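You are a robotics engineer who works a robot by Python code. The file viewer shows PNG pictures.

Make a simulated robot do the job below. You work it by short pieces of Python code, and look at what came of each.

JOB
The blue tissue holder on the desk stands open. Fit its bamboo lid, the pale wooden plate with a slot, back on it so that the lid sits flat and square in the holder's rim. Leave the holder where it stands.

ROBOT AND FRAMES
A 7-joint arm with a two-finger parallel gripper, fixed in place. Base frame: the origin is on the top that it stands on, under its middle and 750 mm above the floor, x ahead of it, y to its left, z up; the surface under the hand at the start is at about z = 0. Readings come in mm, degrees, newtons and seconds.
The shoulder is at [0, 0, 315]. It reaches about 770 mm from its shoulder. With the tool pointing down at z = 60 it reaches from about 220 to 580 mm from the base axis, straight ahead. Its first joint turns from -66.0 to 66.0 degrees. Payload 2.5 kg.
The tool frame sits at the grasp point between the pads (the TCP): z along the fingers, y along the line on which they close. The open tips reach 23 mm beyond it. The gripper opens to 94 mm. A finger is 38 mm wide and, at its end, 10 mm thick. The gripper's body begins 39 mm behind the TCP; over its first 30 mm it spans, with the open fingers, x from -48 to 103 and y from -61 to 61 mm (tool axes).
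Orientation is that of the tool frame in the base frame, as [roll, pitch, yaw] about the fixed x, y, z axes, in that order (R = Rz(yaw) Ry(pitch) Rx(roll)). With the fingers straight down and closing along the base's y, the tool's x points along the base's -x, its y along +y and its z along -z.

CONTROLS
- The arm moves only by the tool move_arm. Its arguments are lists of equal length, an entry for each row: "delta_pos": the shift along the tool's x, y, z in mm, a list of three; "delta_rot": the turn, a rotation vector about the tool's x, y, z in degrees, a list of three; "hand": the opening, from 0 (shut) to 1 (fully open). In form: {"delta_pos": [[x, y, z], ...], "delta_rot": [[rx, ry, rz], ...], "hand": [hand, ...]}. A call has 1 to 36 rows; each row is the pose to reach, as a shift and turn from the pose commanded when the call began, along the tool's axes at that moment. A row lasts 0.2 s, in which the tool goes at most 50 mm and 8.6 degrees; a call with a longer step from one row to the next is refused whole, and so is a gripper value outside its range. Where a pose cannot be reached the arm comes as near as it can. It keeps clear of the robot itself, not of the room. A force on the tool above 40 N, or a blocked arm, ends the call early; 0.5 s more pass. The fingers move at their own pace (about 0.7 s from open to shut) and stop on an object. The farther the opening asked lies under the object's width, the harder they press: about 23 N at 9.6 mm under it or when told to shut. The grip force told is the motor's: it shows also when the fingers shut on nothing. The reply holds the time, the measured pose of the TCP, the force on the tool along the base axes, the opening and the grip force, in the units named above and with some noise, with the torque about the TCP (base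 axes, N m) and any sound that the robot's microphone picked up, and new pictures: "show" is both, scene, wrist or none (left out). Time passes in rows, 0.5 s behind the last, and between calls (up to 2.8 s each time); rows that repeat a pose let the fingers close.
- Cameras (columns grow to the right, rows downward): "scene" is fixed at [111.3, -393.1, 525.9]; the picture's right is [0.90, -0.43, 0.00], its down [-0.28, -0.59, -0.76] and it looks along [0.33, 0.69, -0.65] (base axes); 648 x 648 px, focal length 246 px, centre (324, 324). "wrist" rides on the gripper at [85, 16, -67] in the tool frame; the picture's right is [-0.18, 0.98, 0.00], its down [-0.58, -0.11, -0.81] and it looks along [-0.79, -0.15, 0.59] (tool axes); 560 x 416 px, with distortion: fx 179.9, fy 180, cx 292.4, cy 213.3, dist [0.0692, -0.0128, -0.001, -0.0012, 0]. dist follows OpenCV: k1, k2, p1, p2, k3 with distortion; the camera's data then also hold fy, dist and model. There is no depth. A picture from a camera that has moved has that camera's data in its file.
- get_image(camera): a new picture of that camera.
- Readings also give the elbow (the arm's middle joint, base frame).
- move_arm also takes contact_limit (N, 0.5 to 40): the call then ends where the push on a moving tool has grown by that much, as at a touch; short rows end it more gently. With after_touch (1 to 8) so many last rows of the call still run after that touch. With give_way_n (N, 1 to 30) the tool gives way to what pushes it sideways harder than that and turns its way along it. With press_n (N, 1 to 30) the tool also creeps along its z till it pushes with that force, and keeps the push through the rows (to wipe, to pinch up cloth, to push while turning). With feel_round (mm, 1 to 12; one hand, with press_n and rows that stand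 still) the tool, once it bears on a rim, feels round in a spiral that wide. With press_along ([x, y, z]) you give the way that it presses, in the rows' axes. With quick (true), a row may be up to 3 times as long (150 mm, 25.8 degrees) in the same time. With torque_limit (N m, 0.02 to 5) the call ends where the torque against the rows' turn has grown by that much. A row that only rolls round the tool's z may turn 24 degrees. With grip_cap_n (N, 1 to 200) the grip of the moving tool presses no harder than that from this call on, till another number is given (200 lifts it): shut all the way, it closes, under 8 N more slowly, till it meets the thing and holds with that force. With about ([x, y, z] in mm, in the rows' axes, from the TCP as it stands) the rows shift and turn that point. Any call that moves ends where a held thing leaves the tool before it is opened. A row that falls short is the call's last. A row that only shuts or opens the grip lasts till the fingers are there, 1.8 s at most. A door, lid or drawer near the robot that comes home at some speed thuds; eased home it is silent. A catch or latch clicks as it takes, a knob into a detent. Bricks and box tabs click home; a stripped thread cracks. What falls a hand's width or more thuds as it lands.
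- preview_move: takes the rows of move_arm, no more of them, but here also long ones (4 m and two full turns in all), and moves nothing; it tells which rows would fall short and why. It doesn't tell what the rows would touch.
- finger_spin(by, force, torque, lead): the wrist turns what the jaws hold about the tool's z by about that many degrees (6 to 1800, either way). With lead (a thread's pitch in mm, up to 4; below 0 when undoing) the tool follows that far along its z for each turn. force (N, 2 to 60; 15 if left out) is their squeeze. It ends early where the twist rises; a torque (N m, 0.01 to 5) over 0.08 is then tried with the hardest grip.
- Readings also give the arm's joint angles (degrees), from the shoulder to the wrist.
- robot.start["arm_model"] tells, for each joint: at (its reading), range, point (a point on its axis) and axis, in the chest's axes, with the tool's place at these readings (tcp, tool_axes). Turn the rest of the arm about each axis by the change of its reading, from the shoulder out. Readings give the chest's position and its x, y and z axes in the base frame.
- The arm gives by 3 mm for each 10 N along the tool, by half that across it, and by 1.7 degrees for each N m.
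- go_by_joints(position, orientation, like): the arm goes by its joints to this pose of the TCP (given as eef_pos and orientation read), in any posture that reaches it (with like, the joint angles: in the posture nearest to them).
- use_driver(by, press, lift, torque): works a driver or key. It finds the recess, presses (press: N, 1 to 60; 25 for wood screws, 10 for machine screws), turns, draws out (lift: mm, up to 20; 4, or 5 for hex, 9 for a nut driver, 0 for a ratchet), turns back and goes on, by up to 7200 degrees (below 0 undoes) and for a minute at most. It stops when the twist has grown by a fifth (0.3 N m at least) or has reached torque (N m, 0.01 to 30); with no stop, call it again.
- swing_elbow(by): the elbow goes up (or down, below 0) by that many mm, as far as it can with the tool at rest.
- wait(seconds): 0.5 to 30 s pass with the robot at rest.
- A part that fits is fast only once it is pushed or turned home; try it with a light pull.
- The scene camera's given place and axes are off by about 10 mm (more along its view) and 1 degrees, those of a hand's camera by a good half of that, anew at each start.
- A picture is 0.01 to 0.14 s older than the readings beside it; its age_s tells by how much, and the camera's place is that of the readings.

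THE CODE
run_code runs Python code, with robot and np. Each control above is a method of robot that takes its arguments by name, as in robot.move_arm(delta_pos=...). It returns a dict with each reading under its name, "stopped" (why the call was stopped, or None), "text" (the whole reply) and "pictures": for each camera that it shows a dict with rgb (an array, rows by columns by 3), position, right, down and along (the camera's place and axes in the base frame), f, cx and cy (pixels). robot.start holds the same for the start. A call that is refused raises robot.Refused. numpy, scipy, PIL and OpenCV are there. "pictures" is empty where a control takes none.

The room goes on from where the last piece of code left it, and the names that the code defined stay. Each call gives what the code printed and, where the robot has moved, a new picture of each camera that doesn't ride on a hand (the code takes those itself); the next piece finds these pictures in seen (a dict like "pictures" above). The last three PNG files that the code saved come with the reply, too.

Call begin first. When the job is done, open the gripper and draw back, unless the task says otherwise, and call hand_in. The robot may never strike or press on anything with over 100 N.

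Request:
begin()

```text
The code runs in /workdir/runs/start0.
clock: 0.0
eef_pos: [390.2, 169.3, 372.8]
orientation: [180.0, 0.1, 180.0]
contact_force: [-0.2, -0.4, 0.1]
wrist_torque: [-0.01, -0.02, -0.01]
width: 94.0
gripper_force: 0.0
joint angles: [-24.2, 20.0, -1.1, 83.6, 0.4, 76.4, 23.1]
elbow: [115.6, 53.6, 585.5]
chest position: [-0.0, 0.9, 315.5]
chest axes: [[1.0, -0.0002, 0.0], [0.0002, 1.0, 0.0], [0.0, 0.0, 1.0]]
at 0 s; pictures: scene
```

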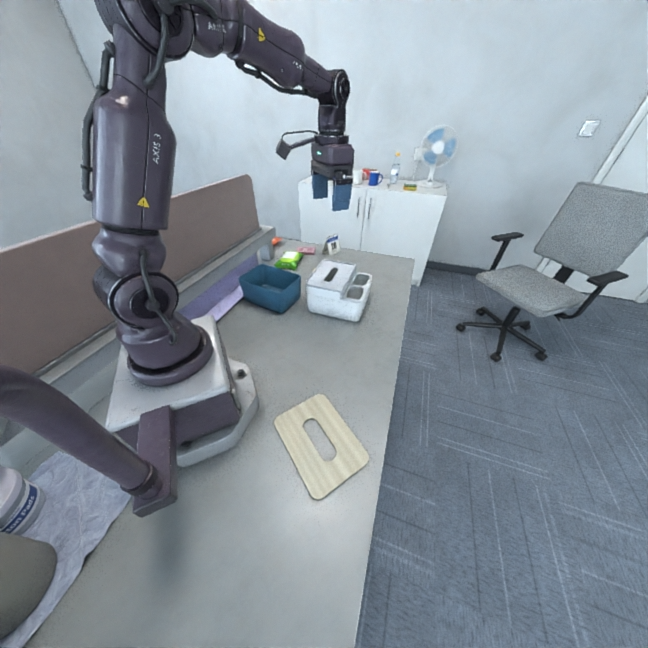

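```python
from PIL import Image
import cv2
print(robot.start.keys())
print(robot.start['arm_model'])
r=robot.get_image(camera='wrist')
print(r.keys()); print(r['text'])
w=r['pictures']['wrist']
print({k:v for k,v in w.items() if k!='rgb'})
Image.fromarray(w['rgb']).resize((1120,832),Image.LANCZOS).save('w.png')
s=robot.start['pictures']['scene']
print({k:v for k,v in s.items() if k!='rgb'})
Image.fromarray(s['rgb']).crop((200,210,440,520)).resize((960,1240),Image.LANCZOS).save('s.png')
```

```text
dict_keys(['stopped', 'text', 'clock', 'eef_pos', 'orientation', 'contact_force', 'wrist_torque', 'width', 'gripper_force', 'joint angles', 'elbow', 'chest position', 'chest axes', 'pictures', 'arm_model'])
{'at': [-24.24, 20.02, -1.09, 83.56, 0.38, 76.36, 23.14], 'range': [[-64.0, 64.0], [-84.0, 118.0], [-147.0, 147.0], [2.0, 147.0], [-164.0, 164.0], [-115.0, 115.0], [-172.0, 172.0]], 'point': [[0.0, 0.0, -115.0], [0.0, 0.0, 0.0], [28.1, 12.7, 84.6], [117.3, 52.3, 272.5], [209.0, 91.6, 276.6], [391.3, 169.5, 228.7], [391.4, 169.5, 164.7]], 'axis': [[0.0, 0.0, -1.0], [-0.4106, 0.9118, 0.0], [0.3122, 0.1406, 0.9396], [-0.3942, 0.919, -0.0065], [0.894, 0.3818, -0.2347], [-0.3928, 0.9196, -0.0001], [0.0011, 0.0003, -1.0]], 'slides': [False, False, False, False, False, False, False], 'tcp': [391.5, 169.5, 57.7], 'tool_axes': [[-1.0, 0.0002, -0.0011], [0.0002, 1.0, 0.0003], [0.0011, 0.0003, -1.0]]}
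dict_keys(['stopped', 'text', 'taken', 'pictures'])
taken
{'position': array([306.2, 185.3, 439.1]), 'right': array([1.853e-01, 9.827e-01, 6.000e-04]), 'down': array([ 0.5793, -0.1097,  0.8077]), 'along': array([ 0.7938, -0.1492, -0.5896]), 'f': 179.9, 'cx': 292.4, 'cy': 213.3, 'fy': 180.0, 'dist': array([ 0.0692, -0.0128, -0.001 , -0.0012,  0.    ]), 'model': 'radial', 'age_s': 0.045}
{'position': array([ 111.3, -393.1,  525.9]), 'right': array([ 0.9027, -0.4302,  0.    ]), 'down': array([-0.2789, -0.5851, -0.7615]), 'along': array([ 0.3276,  0.6874, -0.6482]), 'f': 245.9, 'cx': 324.0, 'cy': 324.0, 'age_s': 0.036}
at 0 s; pictures: w.png, s.png
```

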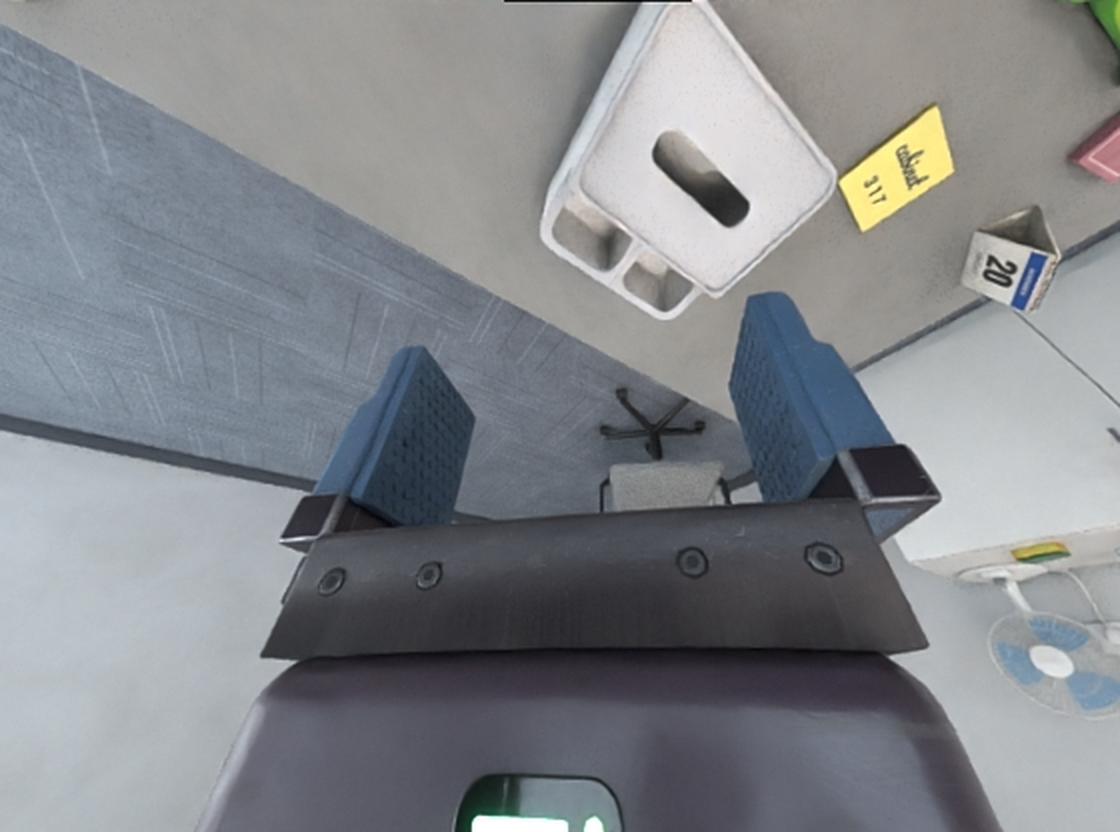

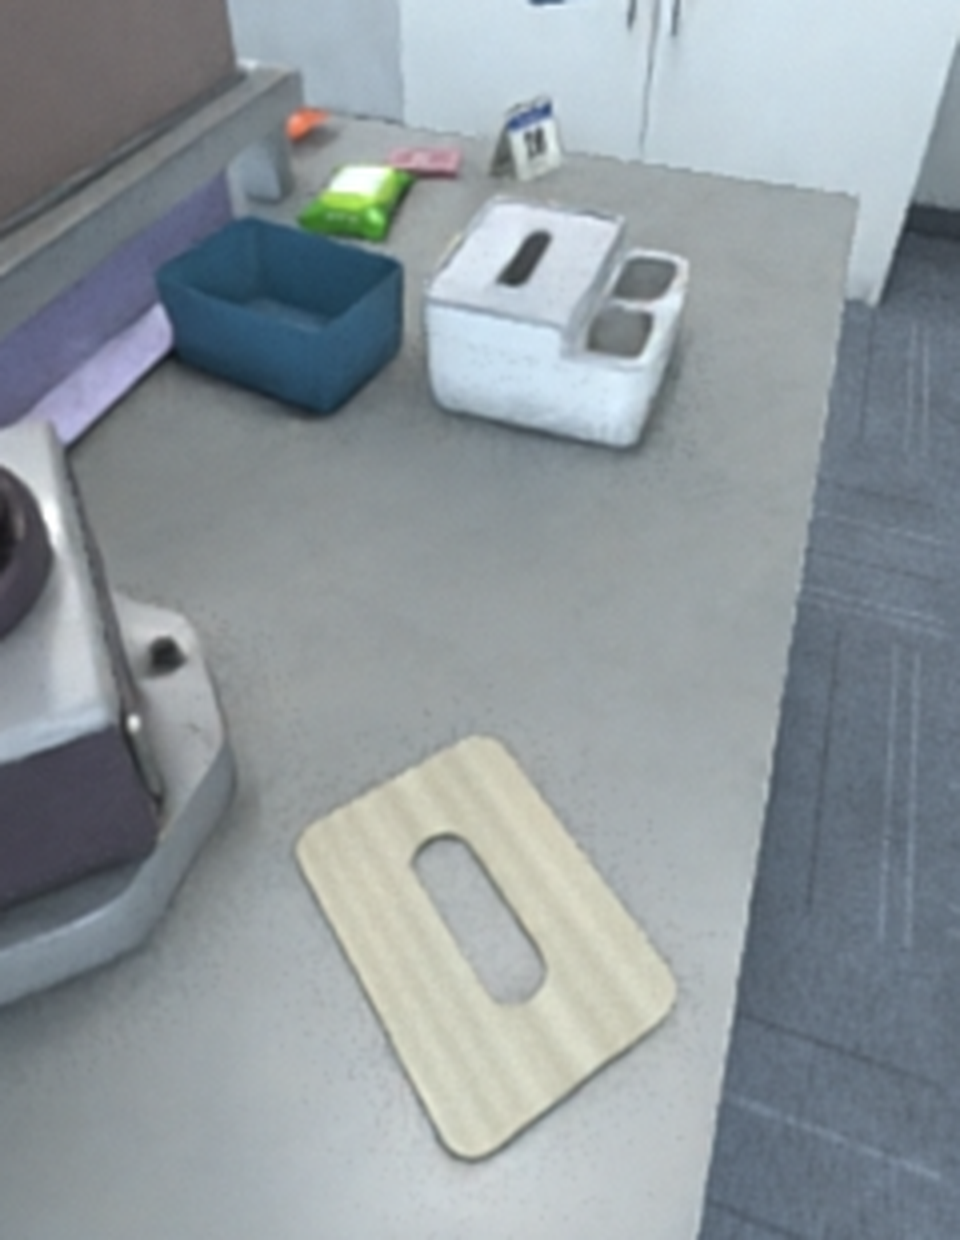

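```python
from scipy.spatial.transform import Rotation as Rot
np.set_printoptions(precision=1,suppress=True,linewidth=150)
def ray(c,u,v):
    x=(u-c['cx'])/c['f']; y=(v-c['cy'])/c.get('fy',c['f'])
    if 'dist' in c:
        K=np.array([[c['f'],0,c['cx']],[0,c['fy'],c['cy']],[0,0,1]])
        x,y=cv2.undistortPointsIter(np.array([[[u,v]]],float),K,np.array(c['dist']),None,None,(3,100,1e-9))[0,0]
    d=x*np.array(c['right'])+y*np.array(c['down'])+np.array(c['along'])
    return np.array(c['position']),d/np.linalg.norm(d)
def bp(c,u,v,z=0):
    o,d=ray(c,u,v); return o+d*(z-o[2])/d[2]
def proj(c,P):
    P=np.atleast_2d(P)-np.array(c['position'])
    X=P@c['right'];Y=P@c['down'];Z=P@c['along']
    x=X/Z;y=Y/Z
    if 'dist' in c:
        k1,k2,p1,p2,k3=c['dist'];r2=x*x+y*y;f=1+k1*r2+k2*r2**2+k3*r2**3
        x,y=x*f+2*p1*x*y+p2*(r2+2*x*x),y*f+p1*(r2+2*y*y)+2*p2*x*y
    return np.c_[x*c['f']+c['cx'],y*c.get('fy',c['f'])+c['cy']]
S0=s;W0=w
def sc(x,y): return 200+x/4-0.5,210+y/4-0.5
for n,p in dict(a=(485,728),b=(288,845),c=(460,1172),d=(688,998),s1=(435,835),s2=(525,1003),e1=(700,1240),e2=(858,197)).items():
    print(n,bp(s,*sc(*p),0))
for z in (60,70,80,90):
    print(z,[bp(s,*sc(*p),z) for p in [(155,272),(240,215),(405,260),(335,325)]])
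print(bp(s,*sc(325,414)),bp(s,*sc(403,335)),bp(s,*sc(175,352)))
print('white',[bp(s,*sc(*p)) for p in [(435,410),(635,448)]])
print('base',[bp(s,*sc(*p),0) for p in [(232,800),(140,950),(0,1005)]])
```

```text
a [258.  -66.4   0. ]
b [125.2 -88.5   0. ]
c [ 150.8 -270.8    0. ]
d [ 283.4 -253.5    0. ]
s1 [ 202.4 -118.6    0. ]
s2 [ 208.5 -220.4    0. ]
e1 [ 233.5 -336.9    0. ]
e2 [974.2 414.6   0. ]
60 [array([171.9, 482.9,  60. ]), array([273. , 563.7,  60. ]), array([392.2, 403.2,  60. ]), array([295.6, 322.8,  60. ])]
70 [array([170.6, 464.1,  70. ]), array([269.6, 543.1,  70. ]), array([386.2, 386.1,  70. ]), array([291.7, 307.4,  70. ])]
80 [array([169.3, 445.3,  80. ]), array([266.1, 522.6,  80. ]), array([380.1, 369. ,  80. ]), array([287.7, 292.1,  80. ])]
90 [array([168. , 426.5,  90. ]), array([262.6, 502.1,  90. ]), array([374.1, 351.9,  90. ]), array([283.8, 276.7,  90. ])]
[266.6 282.7   0. ] [373.1 369.7   0. ] [168.2 435.3   0. ]
white [array([355.2, 246.8,   0. ]), array([485.9, 127. ,   0. ])]
base [array([103.5, -47.3,   0. ]), array([  39.5, -111.4,    0. ]), array([ -28.3, -108.6,    0. ])]
at 0 s; pictures: none, as the robot has not moved
```

```python
import pickle
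last=dict(robot.start)
def Rm(o): return Rot.from_euler('xyz',o,degrees=True).as_matrix()
def ori(R): return Rot.from_matrix(R).as_euler('xyz',degrees=True)
R0=np.diag([-1.,1,-1])
def Rz(a): return Rot.from_euler('z',a,degrees=True).as_matrix()
def Ry(a): return Rot.from_euler('y',a,degrees=True).as_matrix()
def Rx(a): return Rot.from_euler('x',a,degrees=True).as_matrix()
def TR(yaw,tilt=0,roll=0): return Rz(yaw)@Ry(tilt)@Rx(roll)@R0   # tilt>0: fingers point backwards
cmdP=np.array(last['eef_pos'],float);cmdR=Rm(last['orientation']);hand=1.0
def rows(P,R,step=35,rstep=7,n=None):
    dp=cmdR.T@(np.array(P,float)-cmdP); dr=Rot.from_matrix(cmdR.T@R).as_rotvec(degrees=True)
    if n is None: n=int(max(1,np.ceil(np.linalg.norm(dp)/step),np.ceil(np.linalg.norm(dr)/rstep)))
    return [list(dp*(i+1)/n) for i in range(n)],[list(dr*(i+1)/n) for i in range(n)]
def rep(r):
    print('t',r['clock'],'P',r['eef_pos'],'O',r['orientation'],'F',r['contact_force'],'T',r['wrist_torque'],'w',r['width'],'g',r['gripper_force'],'J',r['joint angles'],'stop',r['stopped'])
def prev(P,R,**k):
    a,b=rows(P,R,**k)
    r=robot.preview_move(delta_pos=a,delta_rot=b,hand=[hand]*len(a)); print(r['text']); return r
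def go(P,R=None,h=None,step=35,rstep=7,n=None,hold=0,verbose=True,**k):
    global cmdP,cmdR,hand,last
    if R is None: R=cmdR
    if h is not None: hand=h
    a,b=rows(P,R,step,rstep,n)
    a+= [a[-1]]*hold; b+=[b[-1]]*hold
    r=robot.move_arm(delta_pos=a,delta_rot=b,hand=[hand]*len(a),**k)
    last=r
    if r['stopped'] or np.linalg.norm(np.array(r['eef_pos'])-P)>5:
        print(r['text']); cmdP=np.array(r['eef_pos'],float);cmdR=Rm(r['orientation'])
    else:
        cmdP=np.array(P,float);cmdR=R
        if verbose: rep(r)
    return r
V={}
def snap(name,save=True,cam='wrist'):
    c=robot.get_image(camera=cam)['pictures'][cam]
    c['P']=np.array(last['eef_pos']);c['R']=Rm(last['orientation'])
    V[name]=c
    if save: Image.fromarray(c['rgb']).resize((c['rgb'].shape[1]*2,c['rgb'].shape[0]*2),Image.LANCZOS).save(name+'.png')
    return c
prev([260,385,270],TR(56,20))
prev([240,355,260],TR(56,30))
```

```text
every row is in reach
every row is in reach
at 0 s; pictures: scene
```

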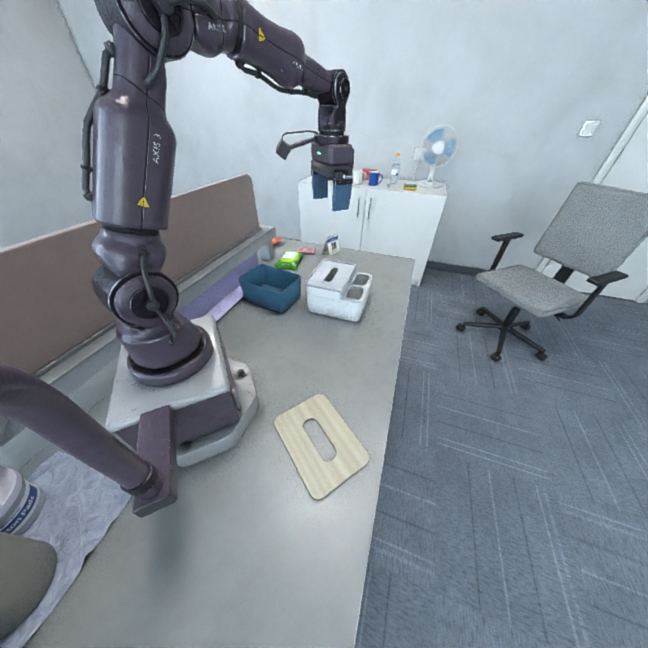

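```python
go([270,380,270],TR(50,25),hold=2)
c=snap('h1');print(c['position'])
```

```text
t 2.1 P [268.8, 379.8, 268.8] O [-179.9, -25.1, -129.9] F [-0.4, 0.1, -0.1] T [0.01, 0.01, -0.03] w 94.0 g 0.0 J [-47.2, 49.5, 13.7, 59.2, -7.1, 97.1, 9.1] stop None
[225.1 353.2 366.5]
at 2 s; pictures: scene, h1.png
```

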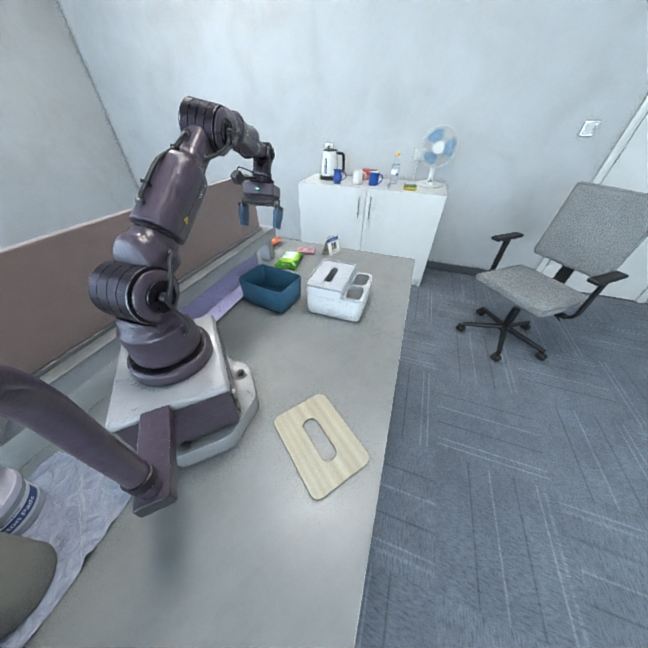

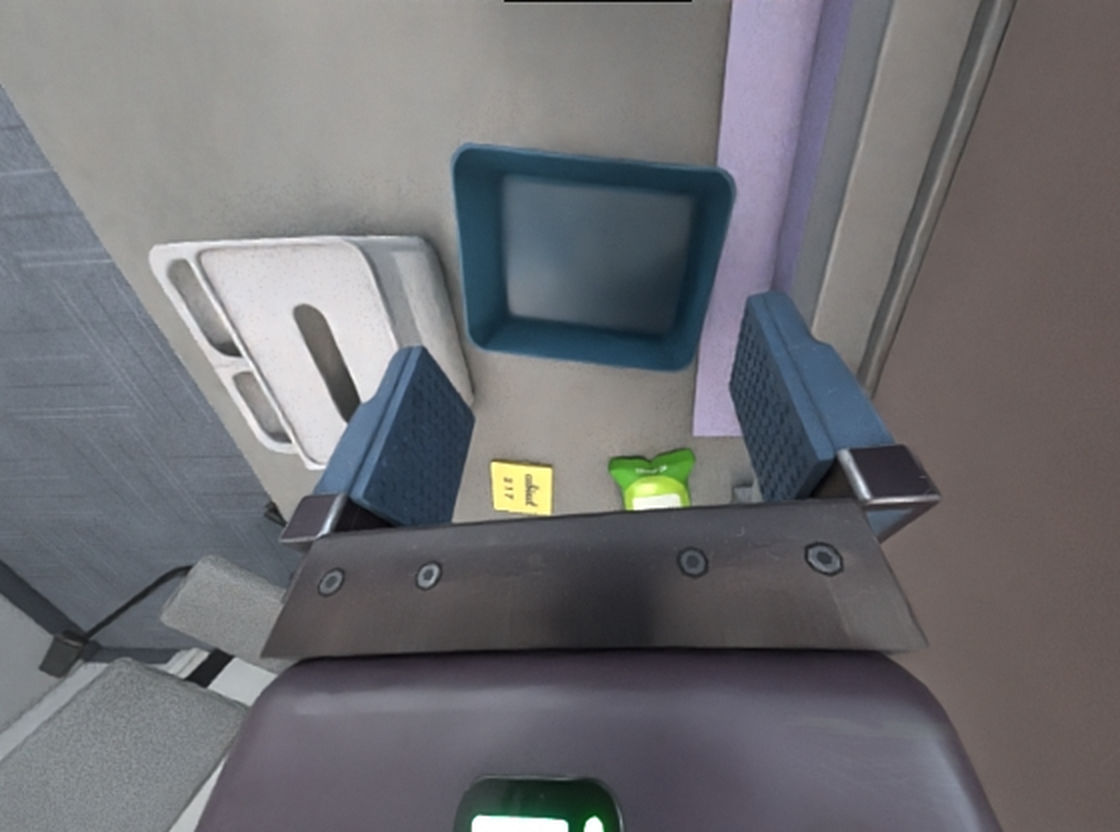

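```python
P=[290,410,185];R=TR(48,30)
r=prev(P,R)
go(P,R,hold=2)
c=snap('h2');print(c['position'])
Image.fromarray(c['rgb']).crop((160,0,440,230)).resize((1400,1150),Image.LANCZOS).save('h2z.png')
```

```text
every row is in reach
t 3.2 P [290.8, 410.3, 184.5] O [179.9, -29.9, -131.8] F [-0.3, -0.1, 0.3] T [-0.01, 0.01, 0.0] w 94.0 g 0.0 J [-49.9, 70.8, 12.4, 35.8, -7.4, 103.7, 9.2] stop None
[252.2 391.7 284.9]
at 3 s; pictures: scene, h2.png, h2z.png
```

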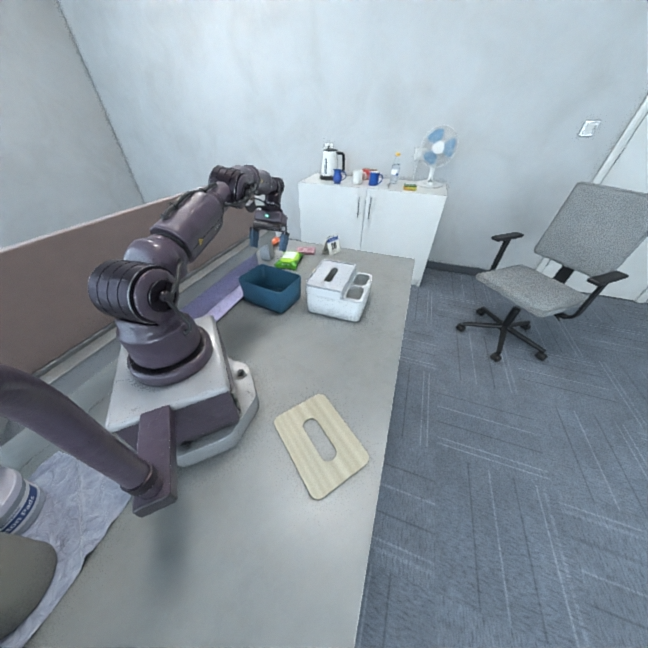

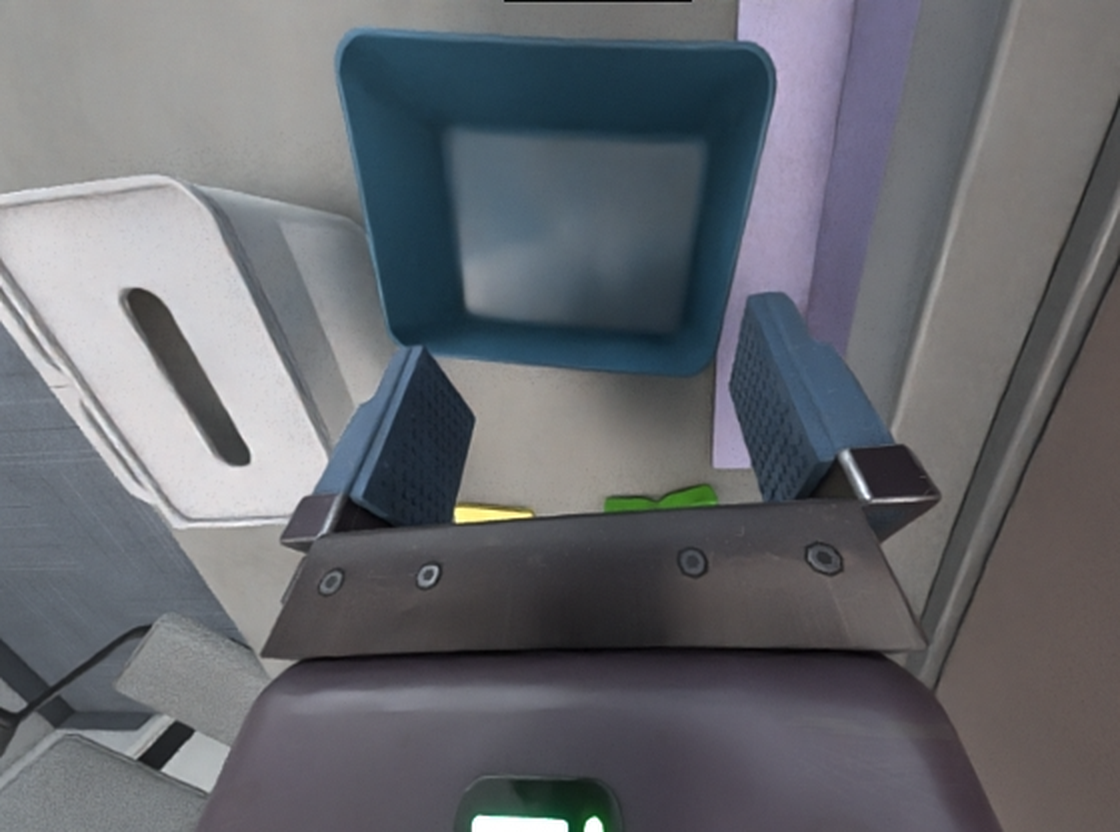

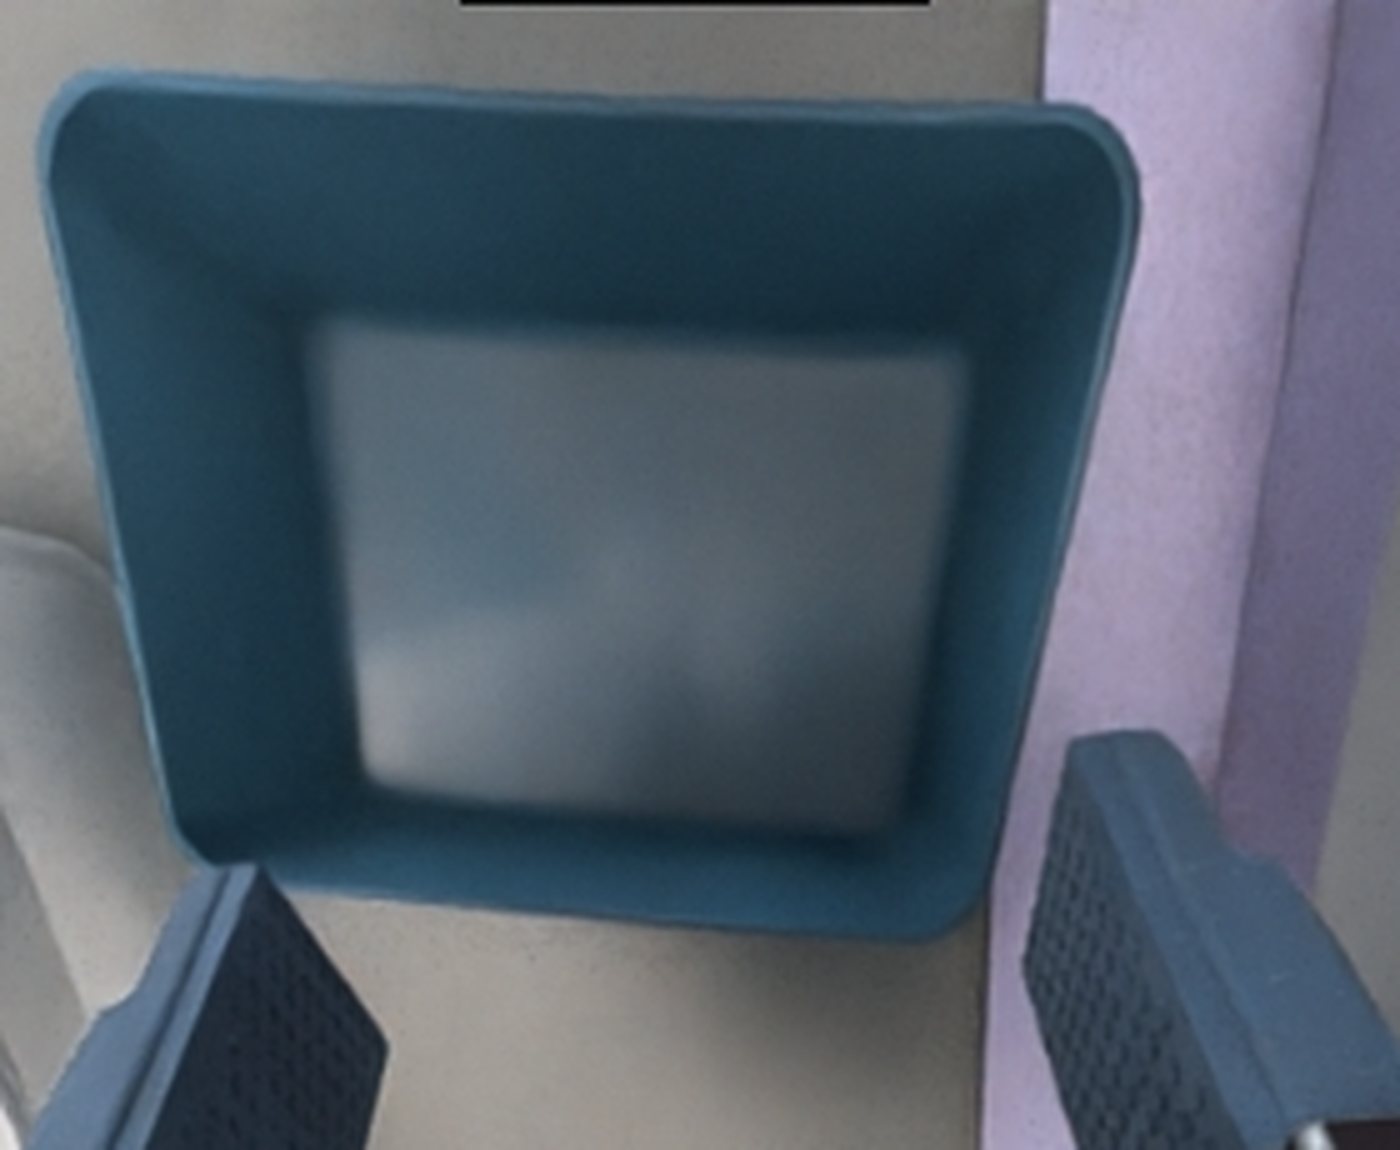

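```python
P=[235,365,175];R=TR(48,10)
go(P,R,hold=2)
c=snap('h3');print(c['position'])
P=[240,360,135];R=TR(48,0)
go(P,R,hold=2)
c=snap('h4');print(c['position'])
```

```text
t 4.4 P [235.8, 366.4, 174.9] O [180.0, -10.0, -131.9] F [0.0, -0.3, -0.8] T [0.02, 0.01, -0.01] w 94.0 g 0.1 J [-47.4, 42.6, 13.2, 89.3, -8.3, 59.0, 14.7] stop None
[175.3 323.3 256.7]
t 5.3 P [242.2, 359.5, 135.3] O [179.8, -0.3, -132.0] F [0.8, 0.2, 0.9] T [0.02, 0.02, 0.02] w 94.0 g 0.1 J [-47.6, 42.7, 11.2, 98.0, -11.2, 40.8, 16.3] stop None
[173.3 308.1 203.9]
at 5 s; pictures: scene, h3.png, h4.png
```

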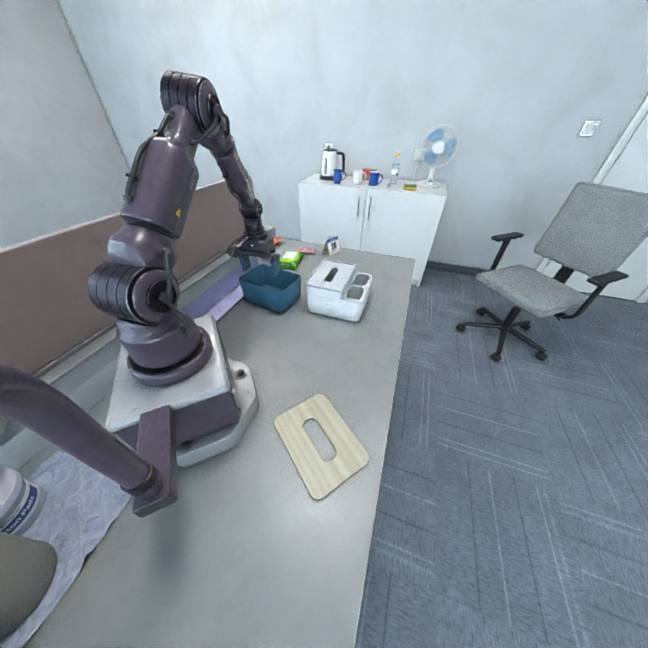

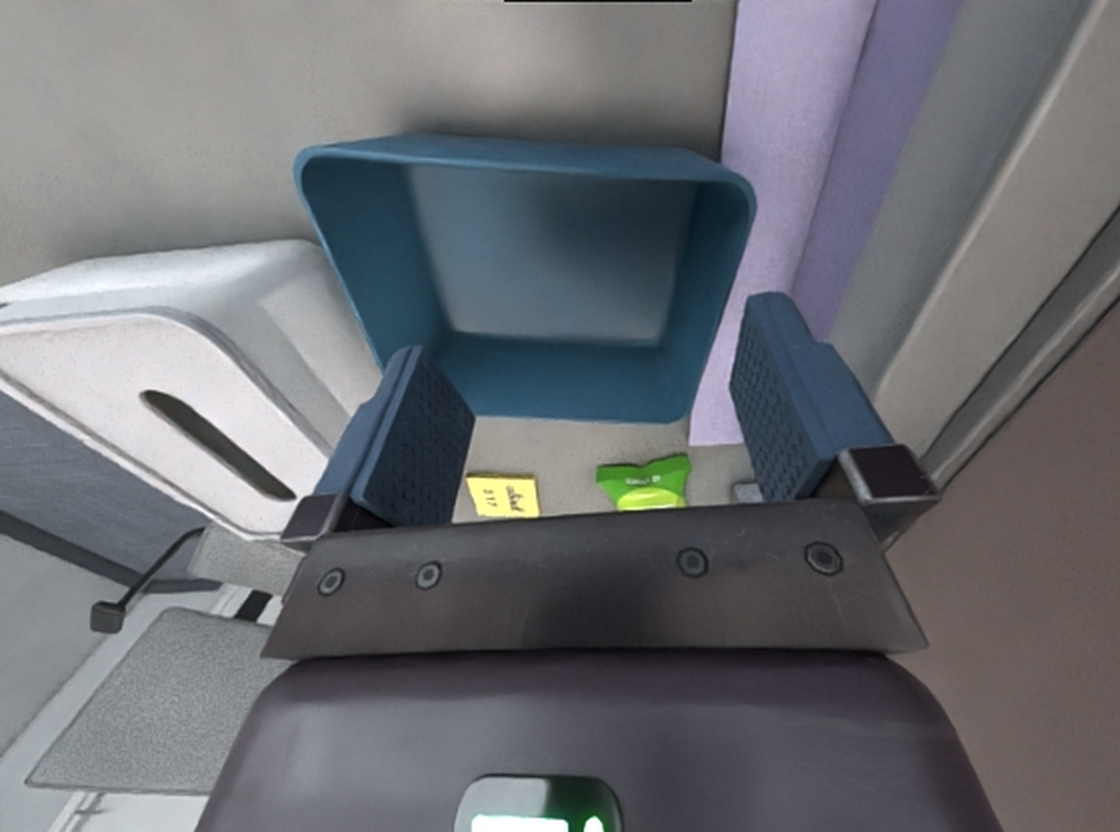

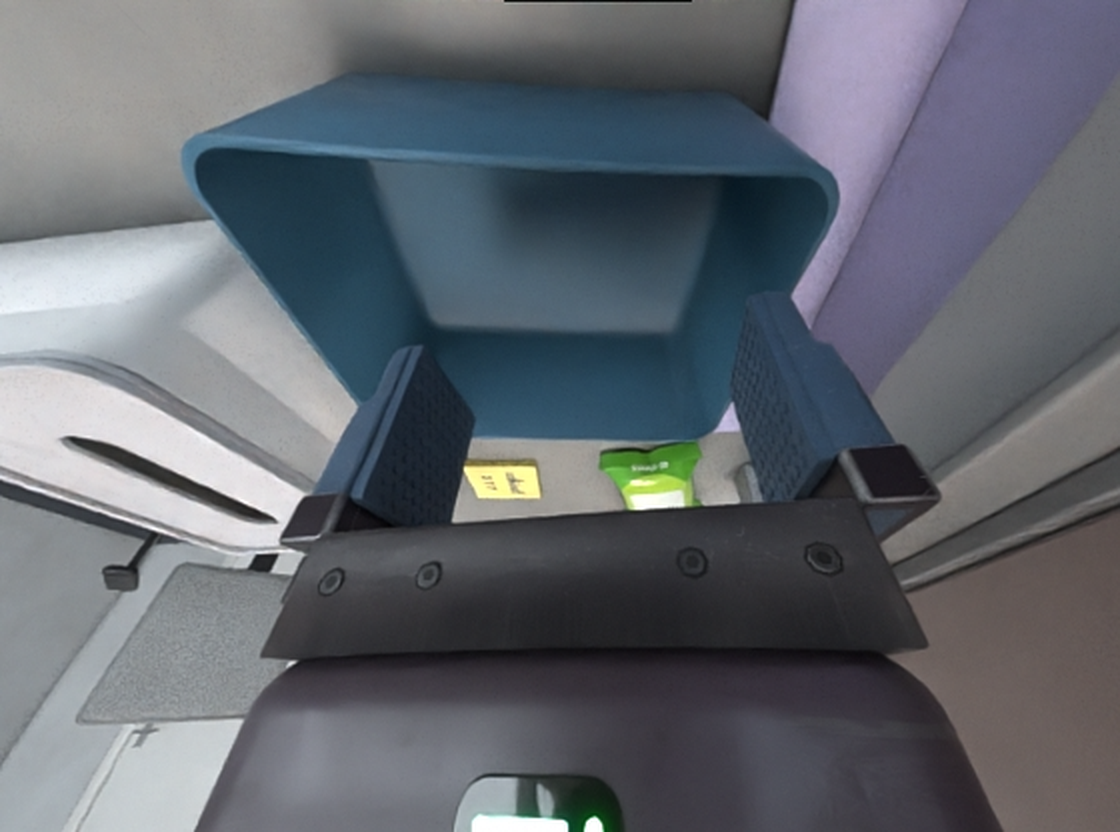

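```python
go([250,370,200],TR(48,10))
P=[290,395,205];R=TR(110,20)
r=prev(P,R)
go(P,R,hold=2)
c=snap('h5');print(c['position'])
P=[290,400,205];R=TR(-10,20)
r=prev(P,R)
```

```text
t 6.2 P [250.0, 370.3, 200.2] O [-179.9, -10.0, -132.0] F [0.1, 0.0, 0.6] T [0.01, -0.02, -0.01] w 94.0 g 0.1 J [-46.4, 41.7, 13.3, 85.0, -8.1, 64.3, 13.2] stop None
every row is in reach
t 8.4 P [291.0, 395.8, 206.2] O [179.7, -20.0, -69.8] F [-0.4, -0.5, 0.4] T [-0.01, -0.02, 0.0] w 94.0 g 0.3 J [-48.6, 52.0, 18.7, 67.7, -29.7, 78.4, -37.6] stop None
[295.6 337.5 297.6]
every row is in reach
at 8 s; pictures: scene, h5.png
```

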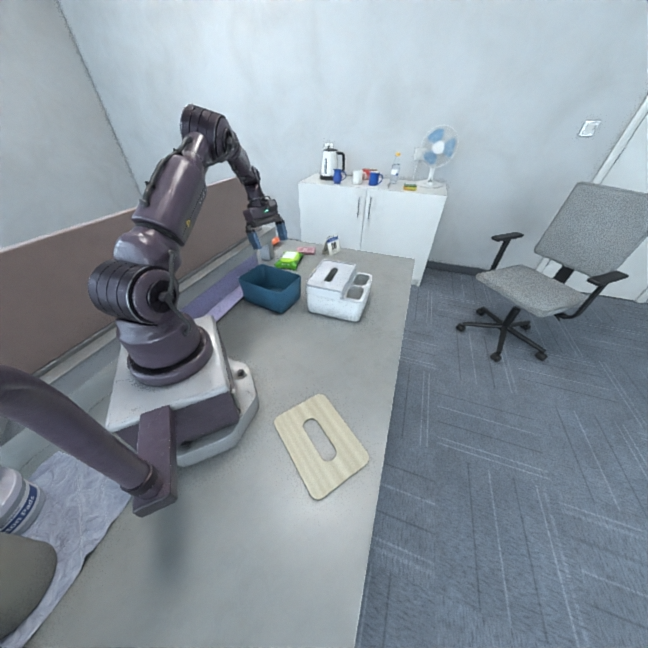

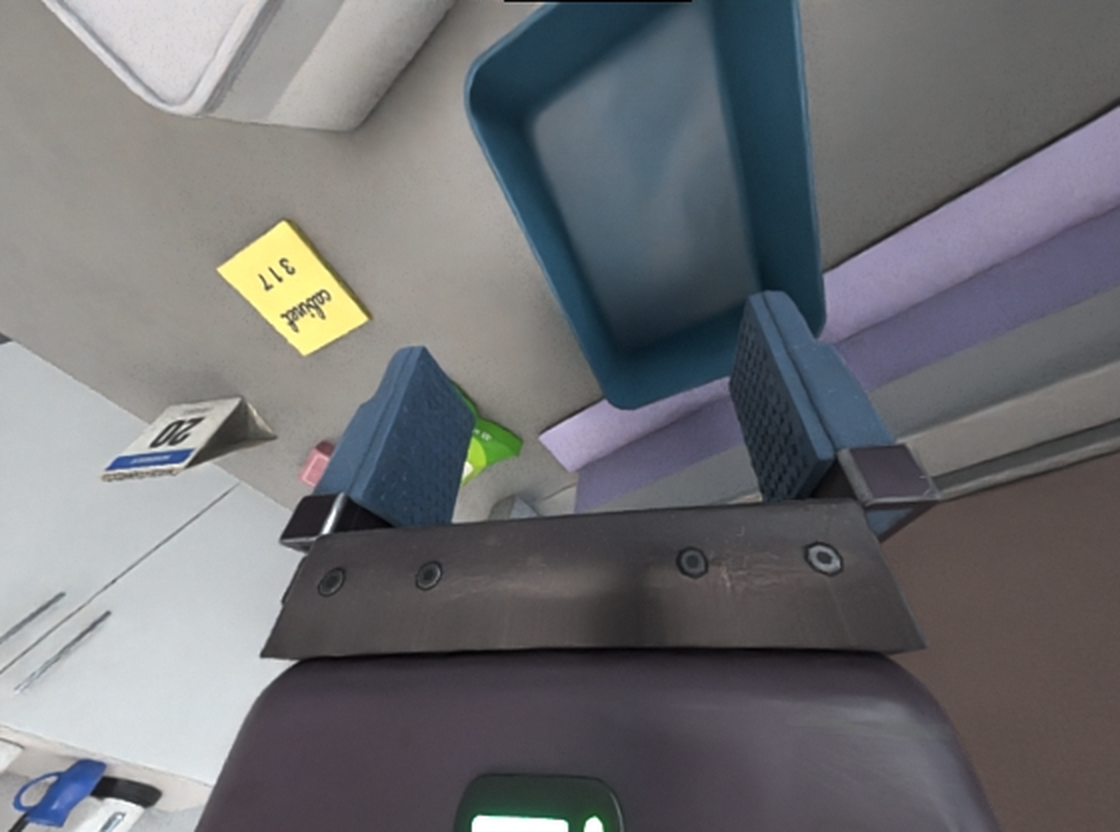

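```python
P=[320,350,215];R=TR(130,15)
go(P,R,hold=2)
c=snap('h6');print(c['position'])
go([290,390,225],TR(60,20))
P=[280,385,215];R=TR(5,20)
go(P,R,hold=2)
c=snap('h7');print(c['position'])
```

```text
t 9.5 P [321.3, 351.6, 214.3] O [179.9, -15.0, -50.0] F [-0.2, -0.7, 0.2] T [-0.01, -0.03, -0.01] w 94.0 g 0.0 J [-38.0, 43.4, 22.7, 82.2, -33.3, 65.2, -58.1] stop None
[350.1 291.7 300.3]
t 12.1 P [292.2, 391.4, 225.2] O [179.8, -20.2, -120.1] F [0.8, 0.4, 0.3] T [-0.01, 0.01, 0.01] w 94.0 g 0.0 J [-47.4, 54.0, 13.4, 58.5, -11.6, 88.8, -0.2] stop None
t 14.4 P [281.0, 383.9, 214.1] O [-179.9, -20.1, -175.0] F [-0.1, 0.0, 0.7] T [0.02, 0.0, -0.03] w 94.0 g 0.0 J [-44.0, 48.3, 8.5, 70.7, 8.0, 75.9, 42.5] stop None
[223.  396.4 306.4]
at 14 s; pictures: scene, h6.png, h7.png
```

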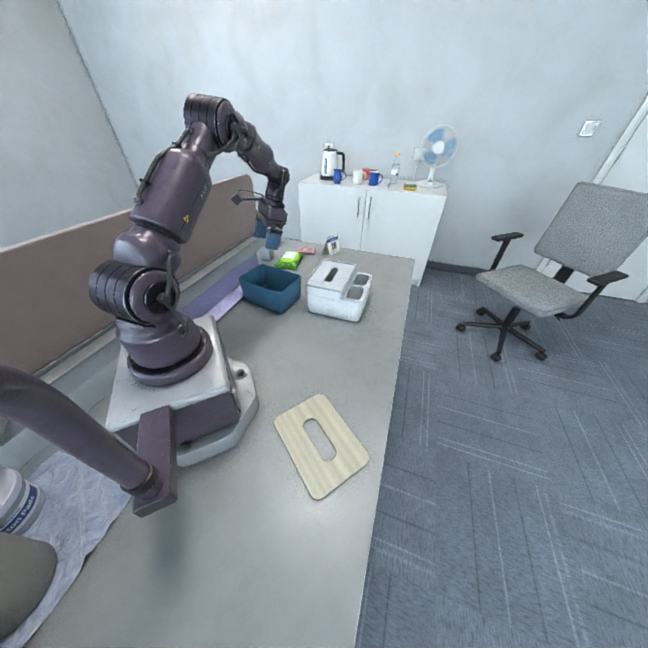

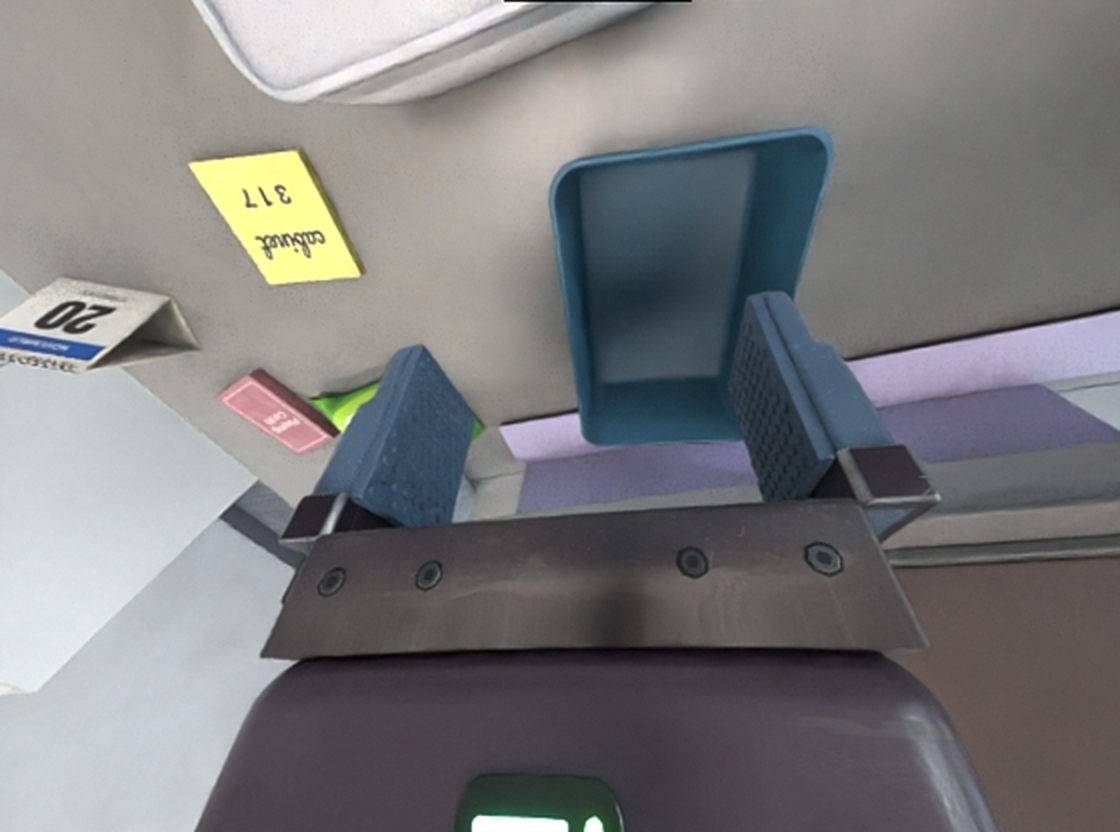

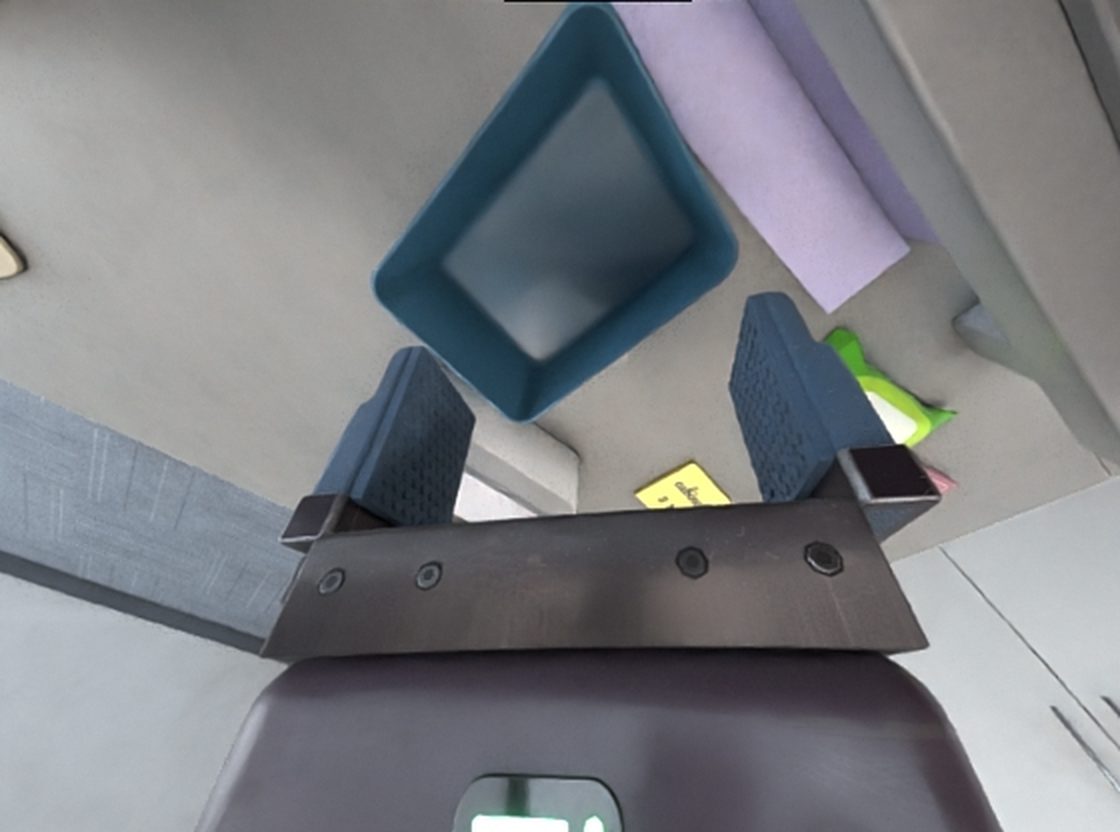

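```python
go([330,250,260],TR(20,10))
go([350,0,250],TR(0,10))
P=[250,-180,170];R=TR(-20,15)
prev(P,R)
go(P,R,hold=2)
c=snap('l1');print(c['position'])
```

```text
t 15.9 P [331.8, 248.3, 261.5] O [179.7, -10.3, -160.0] F [0.6, -0.2, 0.0] T [-0.02, 0.01, 0.01] w 94.0 g 0.2 J [-30.7, 30.0, 6.8, 91.4, -0.3, 68.6, 16.9] stop None
t 17.9 P [351.4, 1.2, 250.8] O [-179.9, -9.8, -179.7] F [-0.8, 0.8, -0.5] T [0.02, 0.0, -0.01] w 94.0 g 0.1 J [-4.8, 20.5, -5.6, 108.7, 2.0, 60.8, -1.9] stop None
every row is in reach
t 20.1 P [251.3, -181.3, 171.8] O [-180.0, -15.2, 160.0] F [-0.4, 0.6, 0.4] T [-0.04, -0.02, 0.01] w 94.0 g 0.0 J [19.4, 28.4, -16.7, 118.4, 5.2, 49.0, -19.1] stop None
[ 196.3 -144.1  257.3]
at 20 s; pictures: scene, l1.png
```

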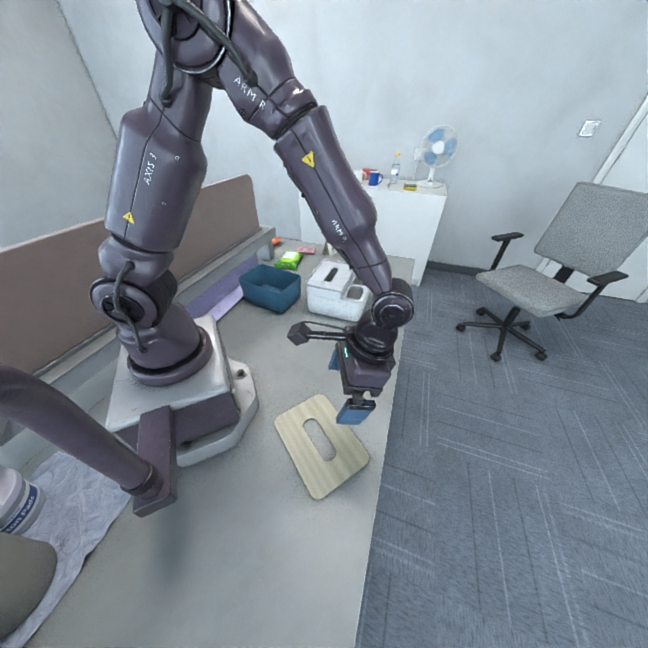

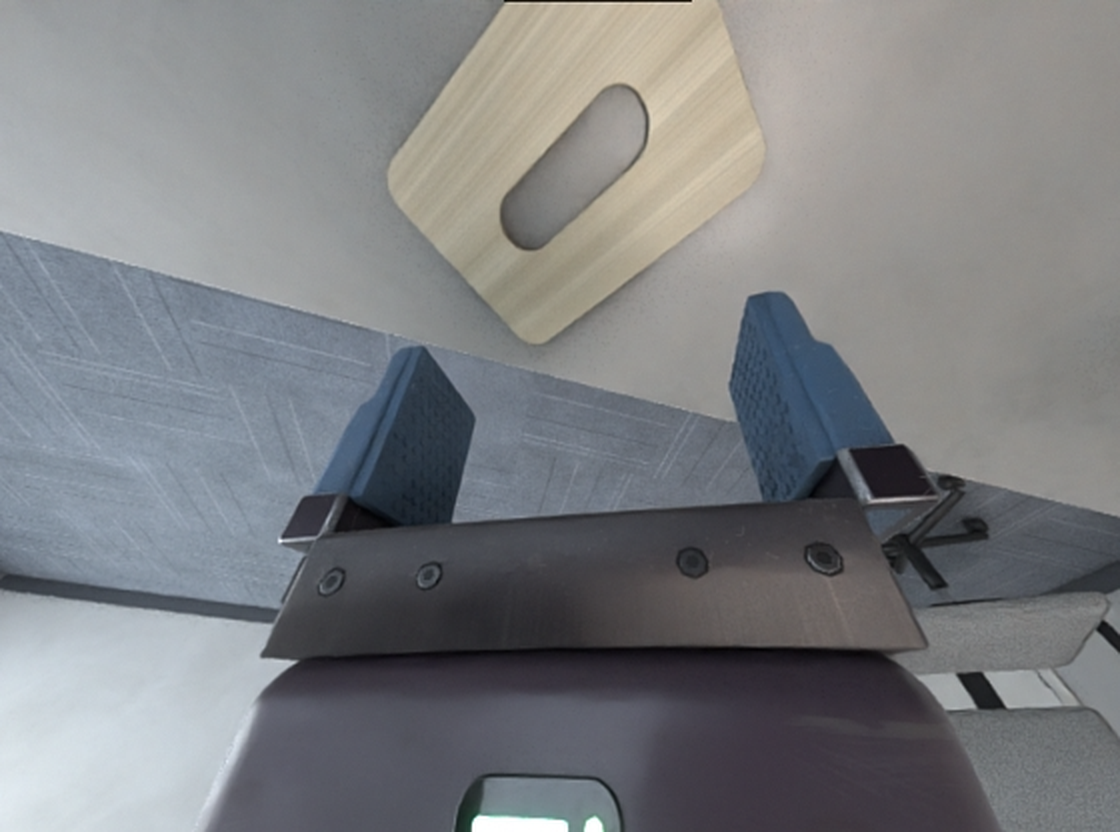

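```python
P=[225,-175,130];R=TR(15,25)
prev(P,R)
go(P,R,hold=2)
c=snap('l2');print(c['position'])
go([235,-165,135],TR(-35,15))
P=[215,-150,120];R=TR(-80,15)
prev(P,R)
go(P,R,hold=2)
c=snap('l3');print(c['position'])
```

```text
every row is in reach
t 21.8 P [226.7, -173.6, 129.7] O [179.9, -24.9, -164.7] F [0.7, 0.4, -0.2] T [-0.03, -0.01, 0.02] w 94.0 g 0.1 J [14.6, 34.6, -14.9, 122.8, -12.5, 42.6, -33.1] stop None
[ 174.9 -171.1  227.2]
t 23.9 P [237.3, -164.6, 134.1] O [-179.8, -14.9, 144.7] F [0.1, 1.6, 0.0] T [-0.02, -0.02, 0.01] w 94.0 g 0.1 J [20.7, 32.0, -16.1, 123.5, 12.5, 41.3, -10.9] stop None
every row is in reach
t 25.7 P [216.4, -150.3, 119.9] O [180.0, -15.2, 100.2] F [0.1, 0.8, -0.2] T [-0.02, 0.01, 0.0] w 94.0 g 0.0 J [24.9, 31.4, -17.6, 131.3, 33.5, 35.4, 8.6] stop None
[219.2 -83.1 208.5]
at 26 s; pictures: scene, l2.png, l3.png
```

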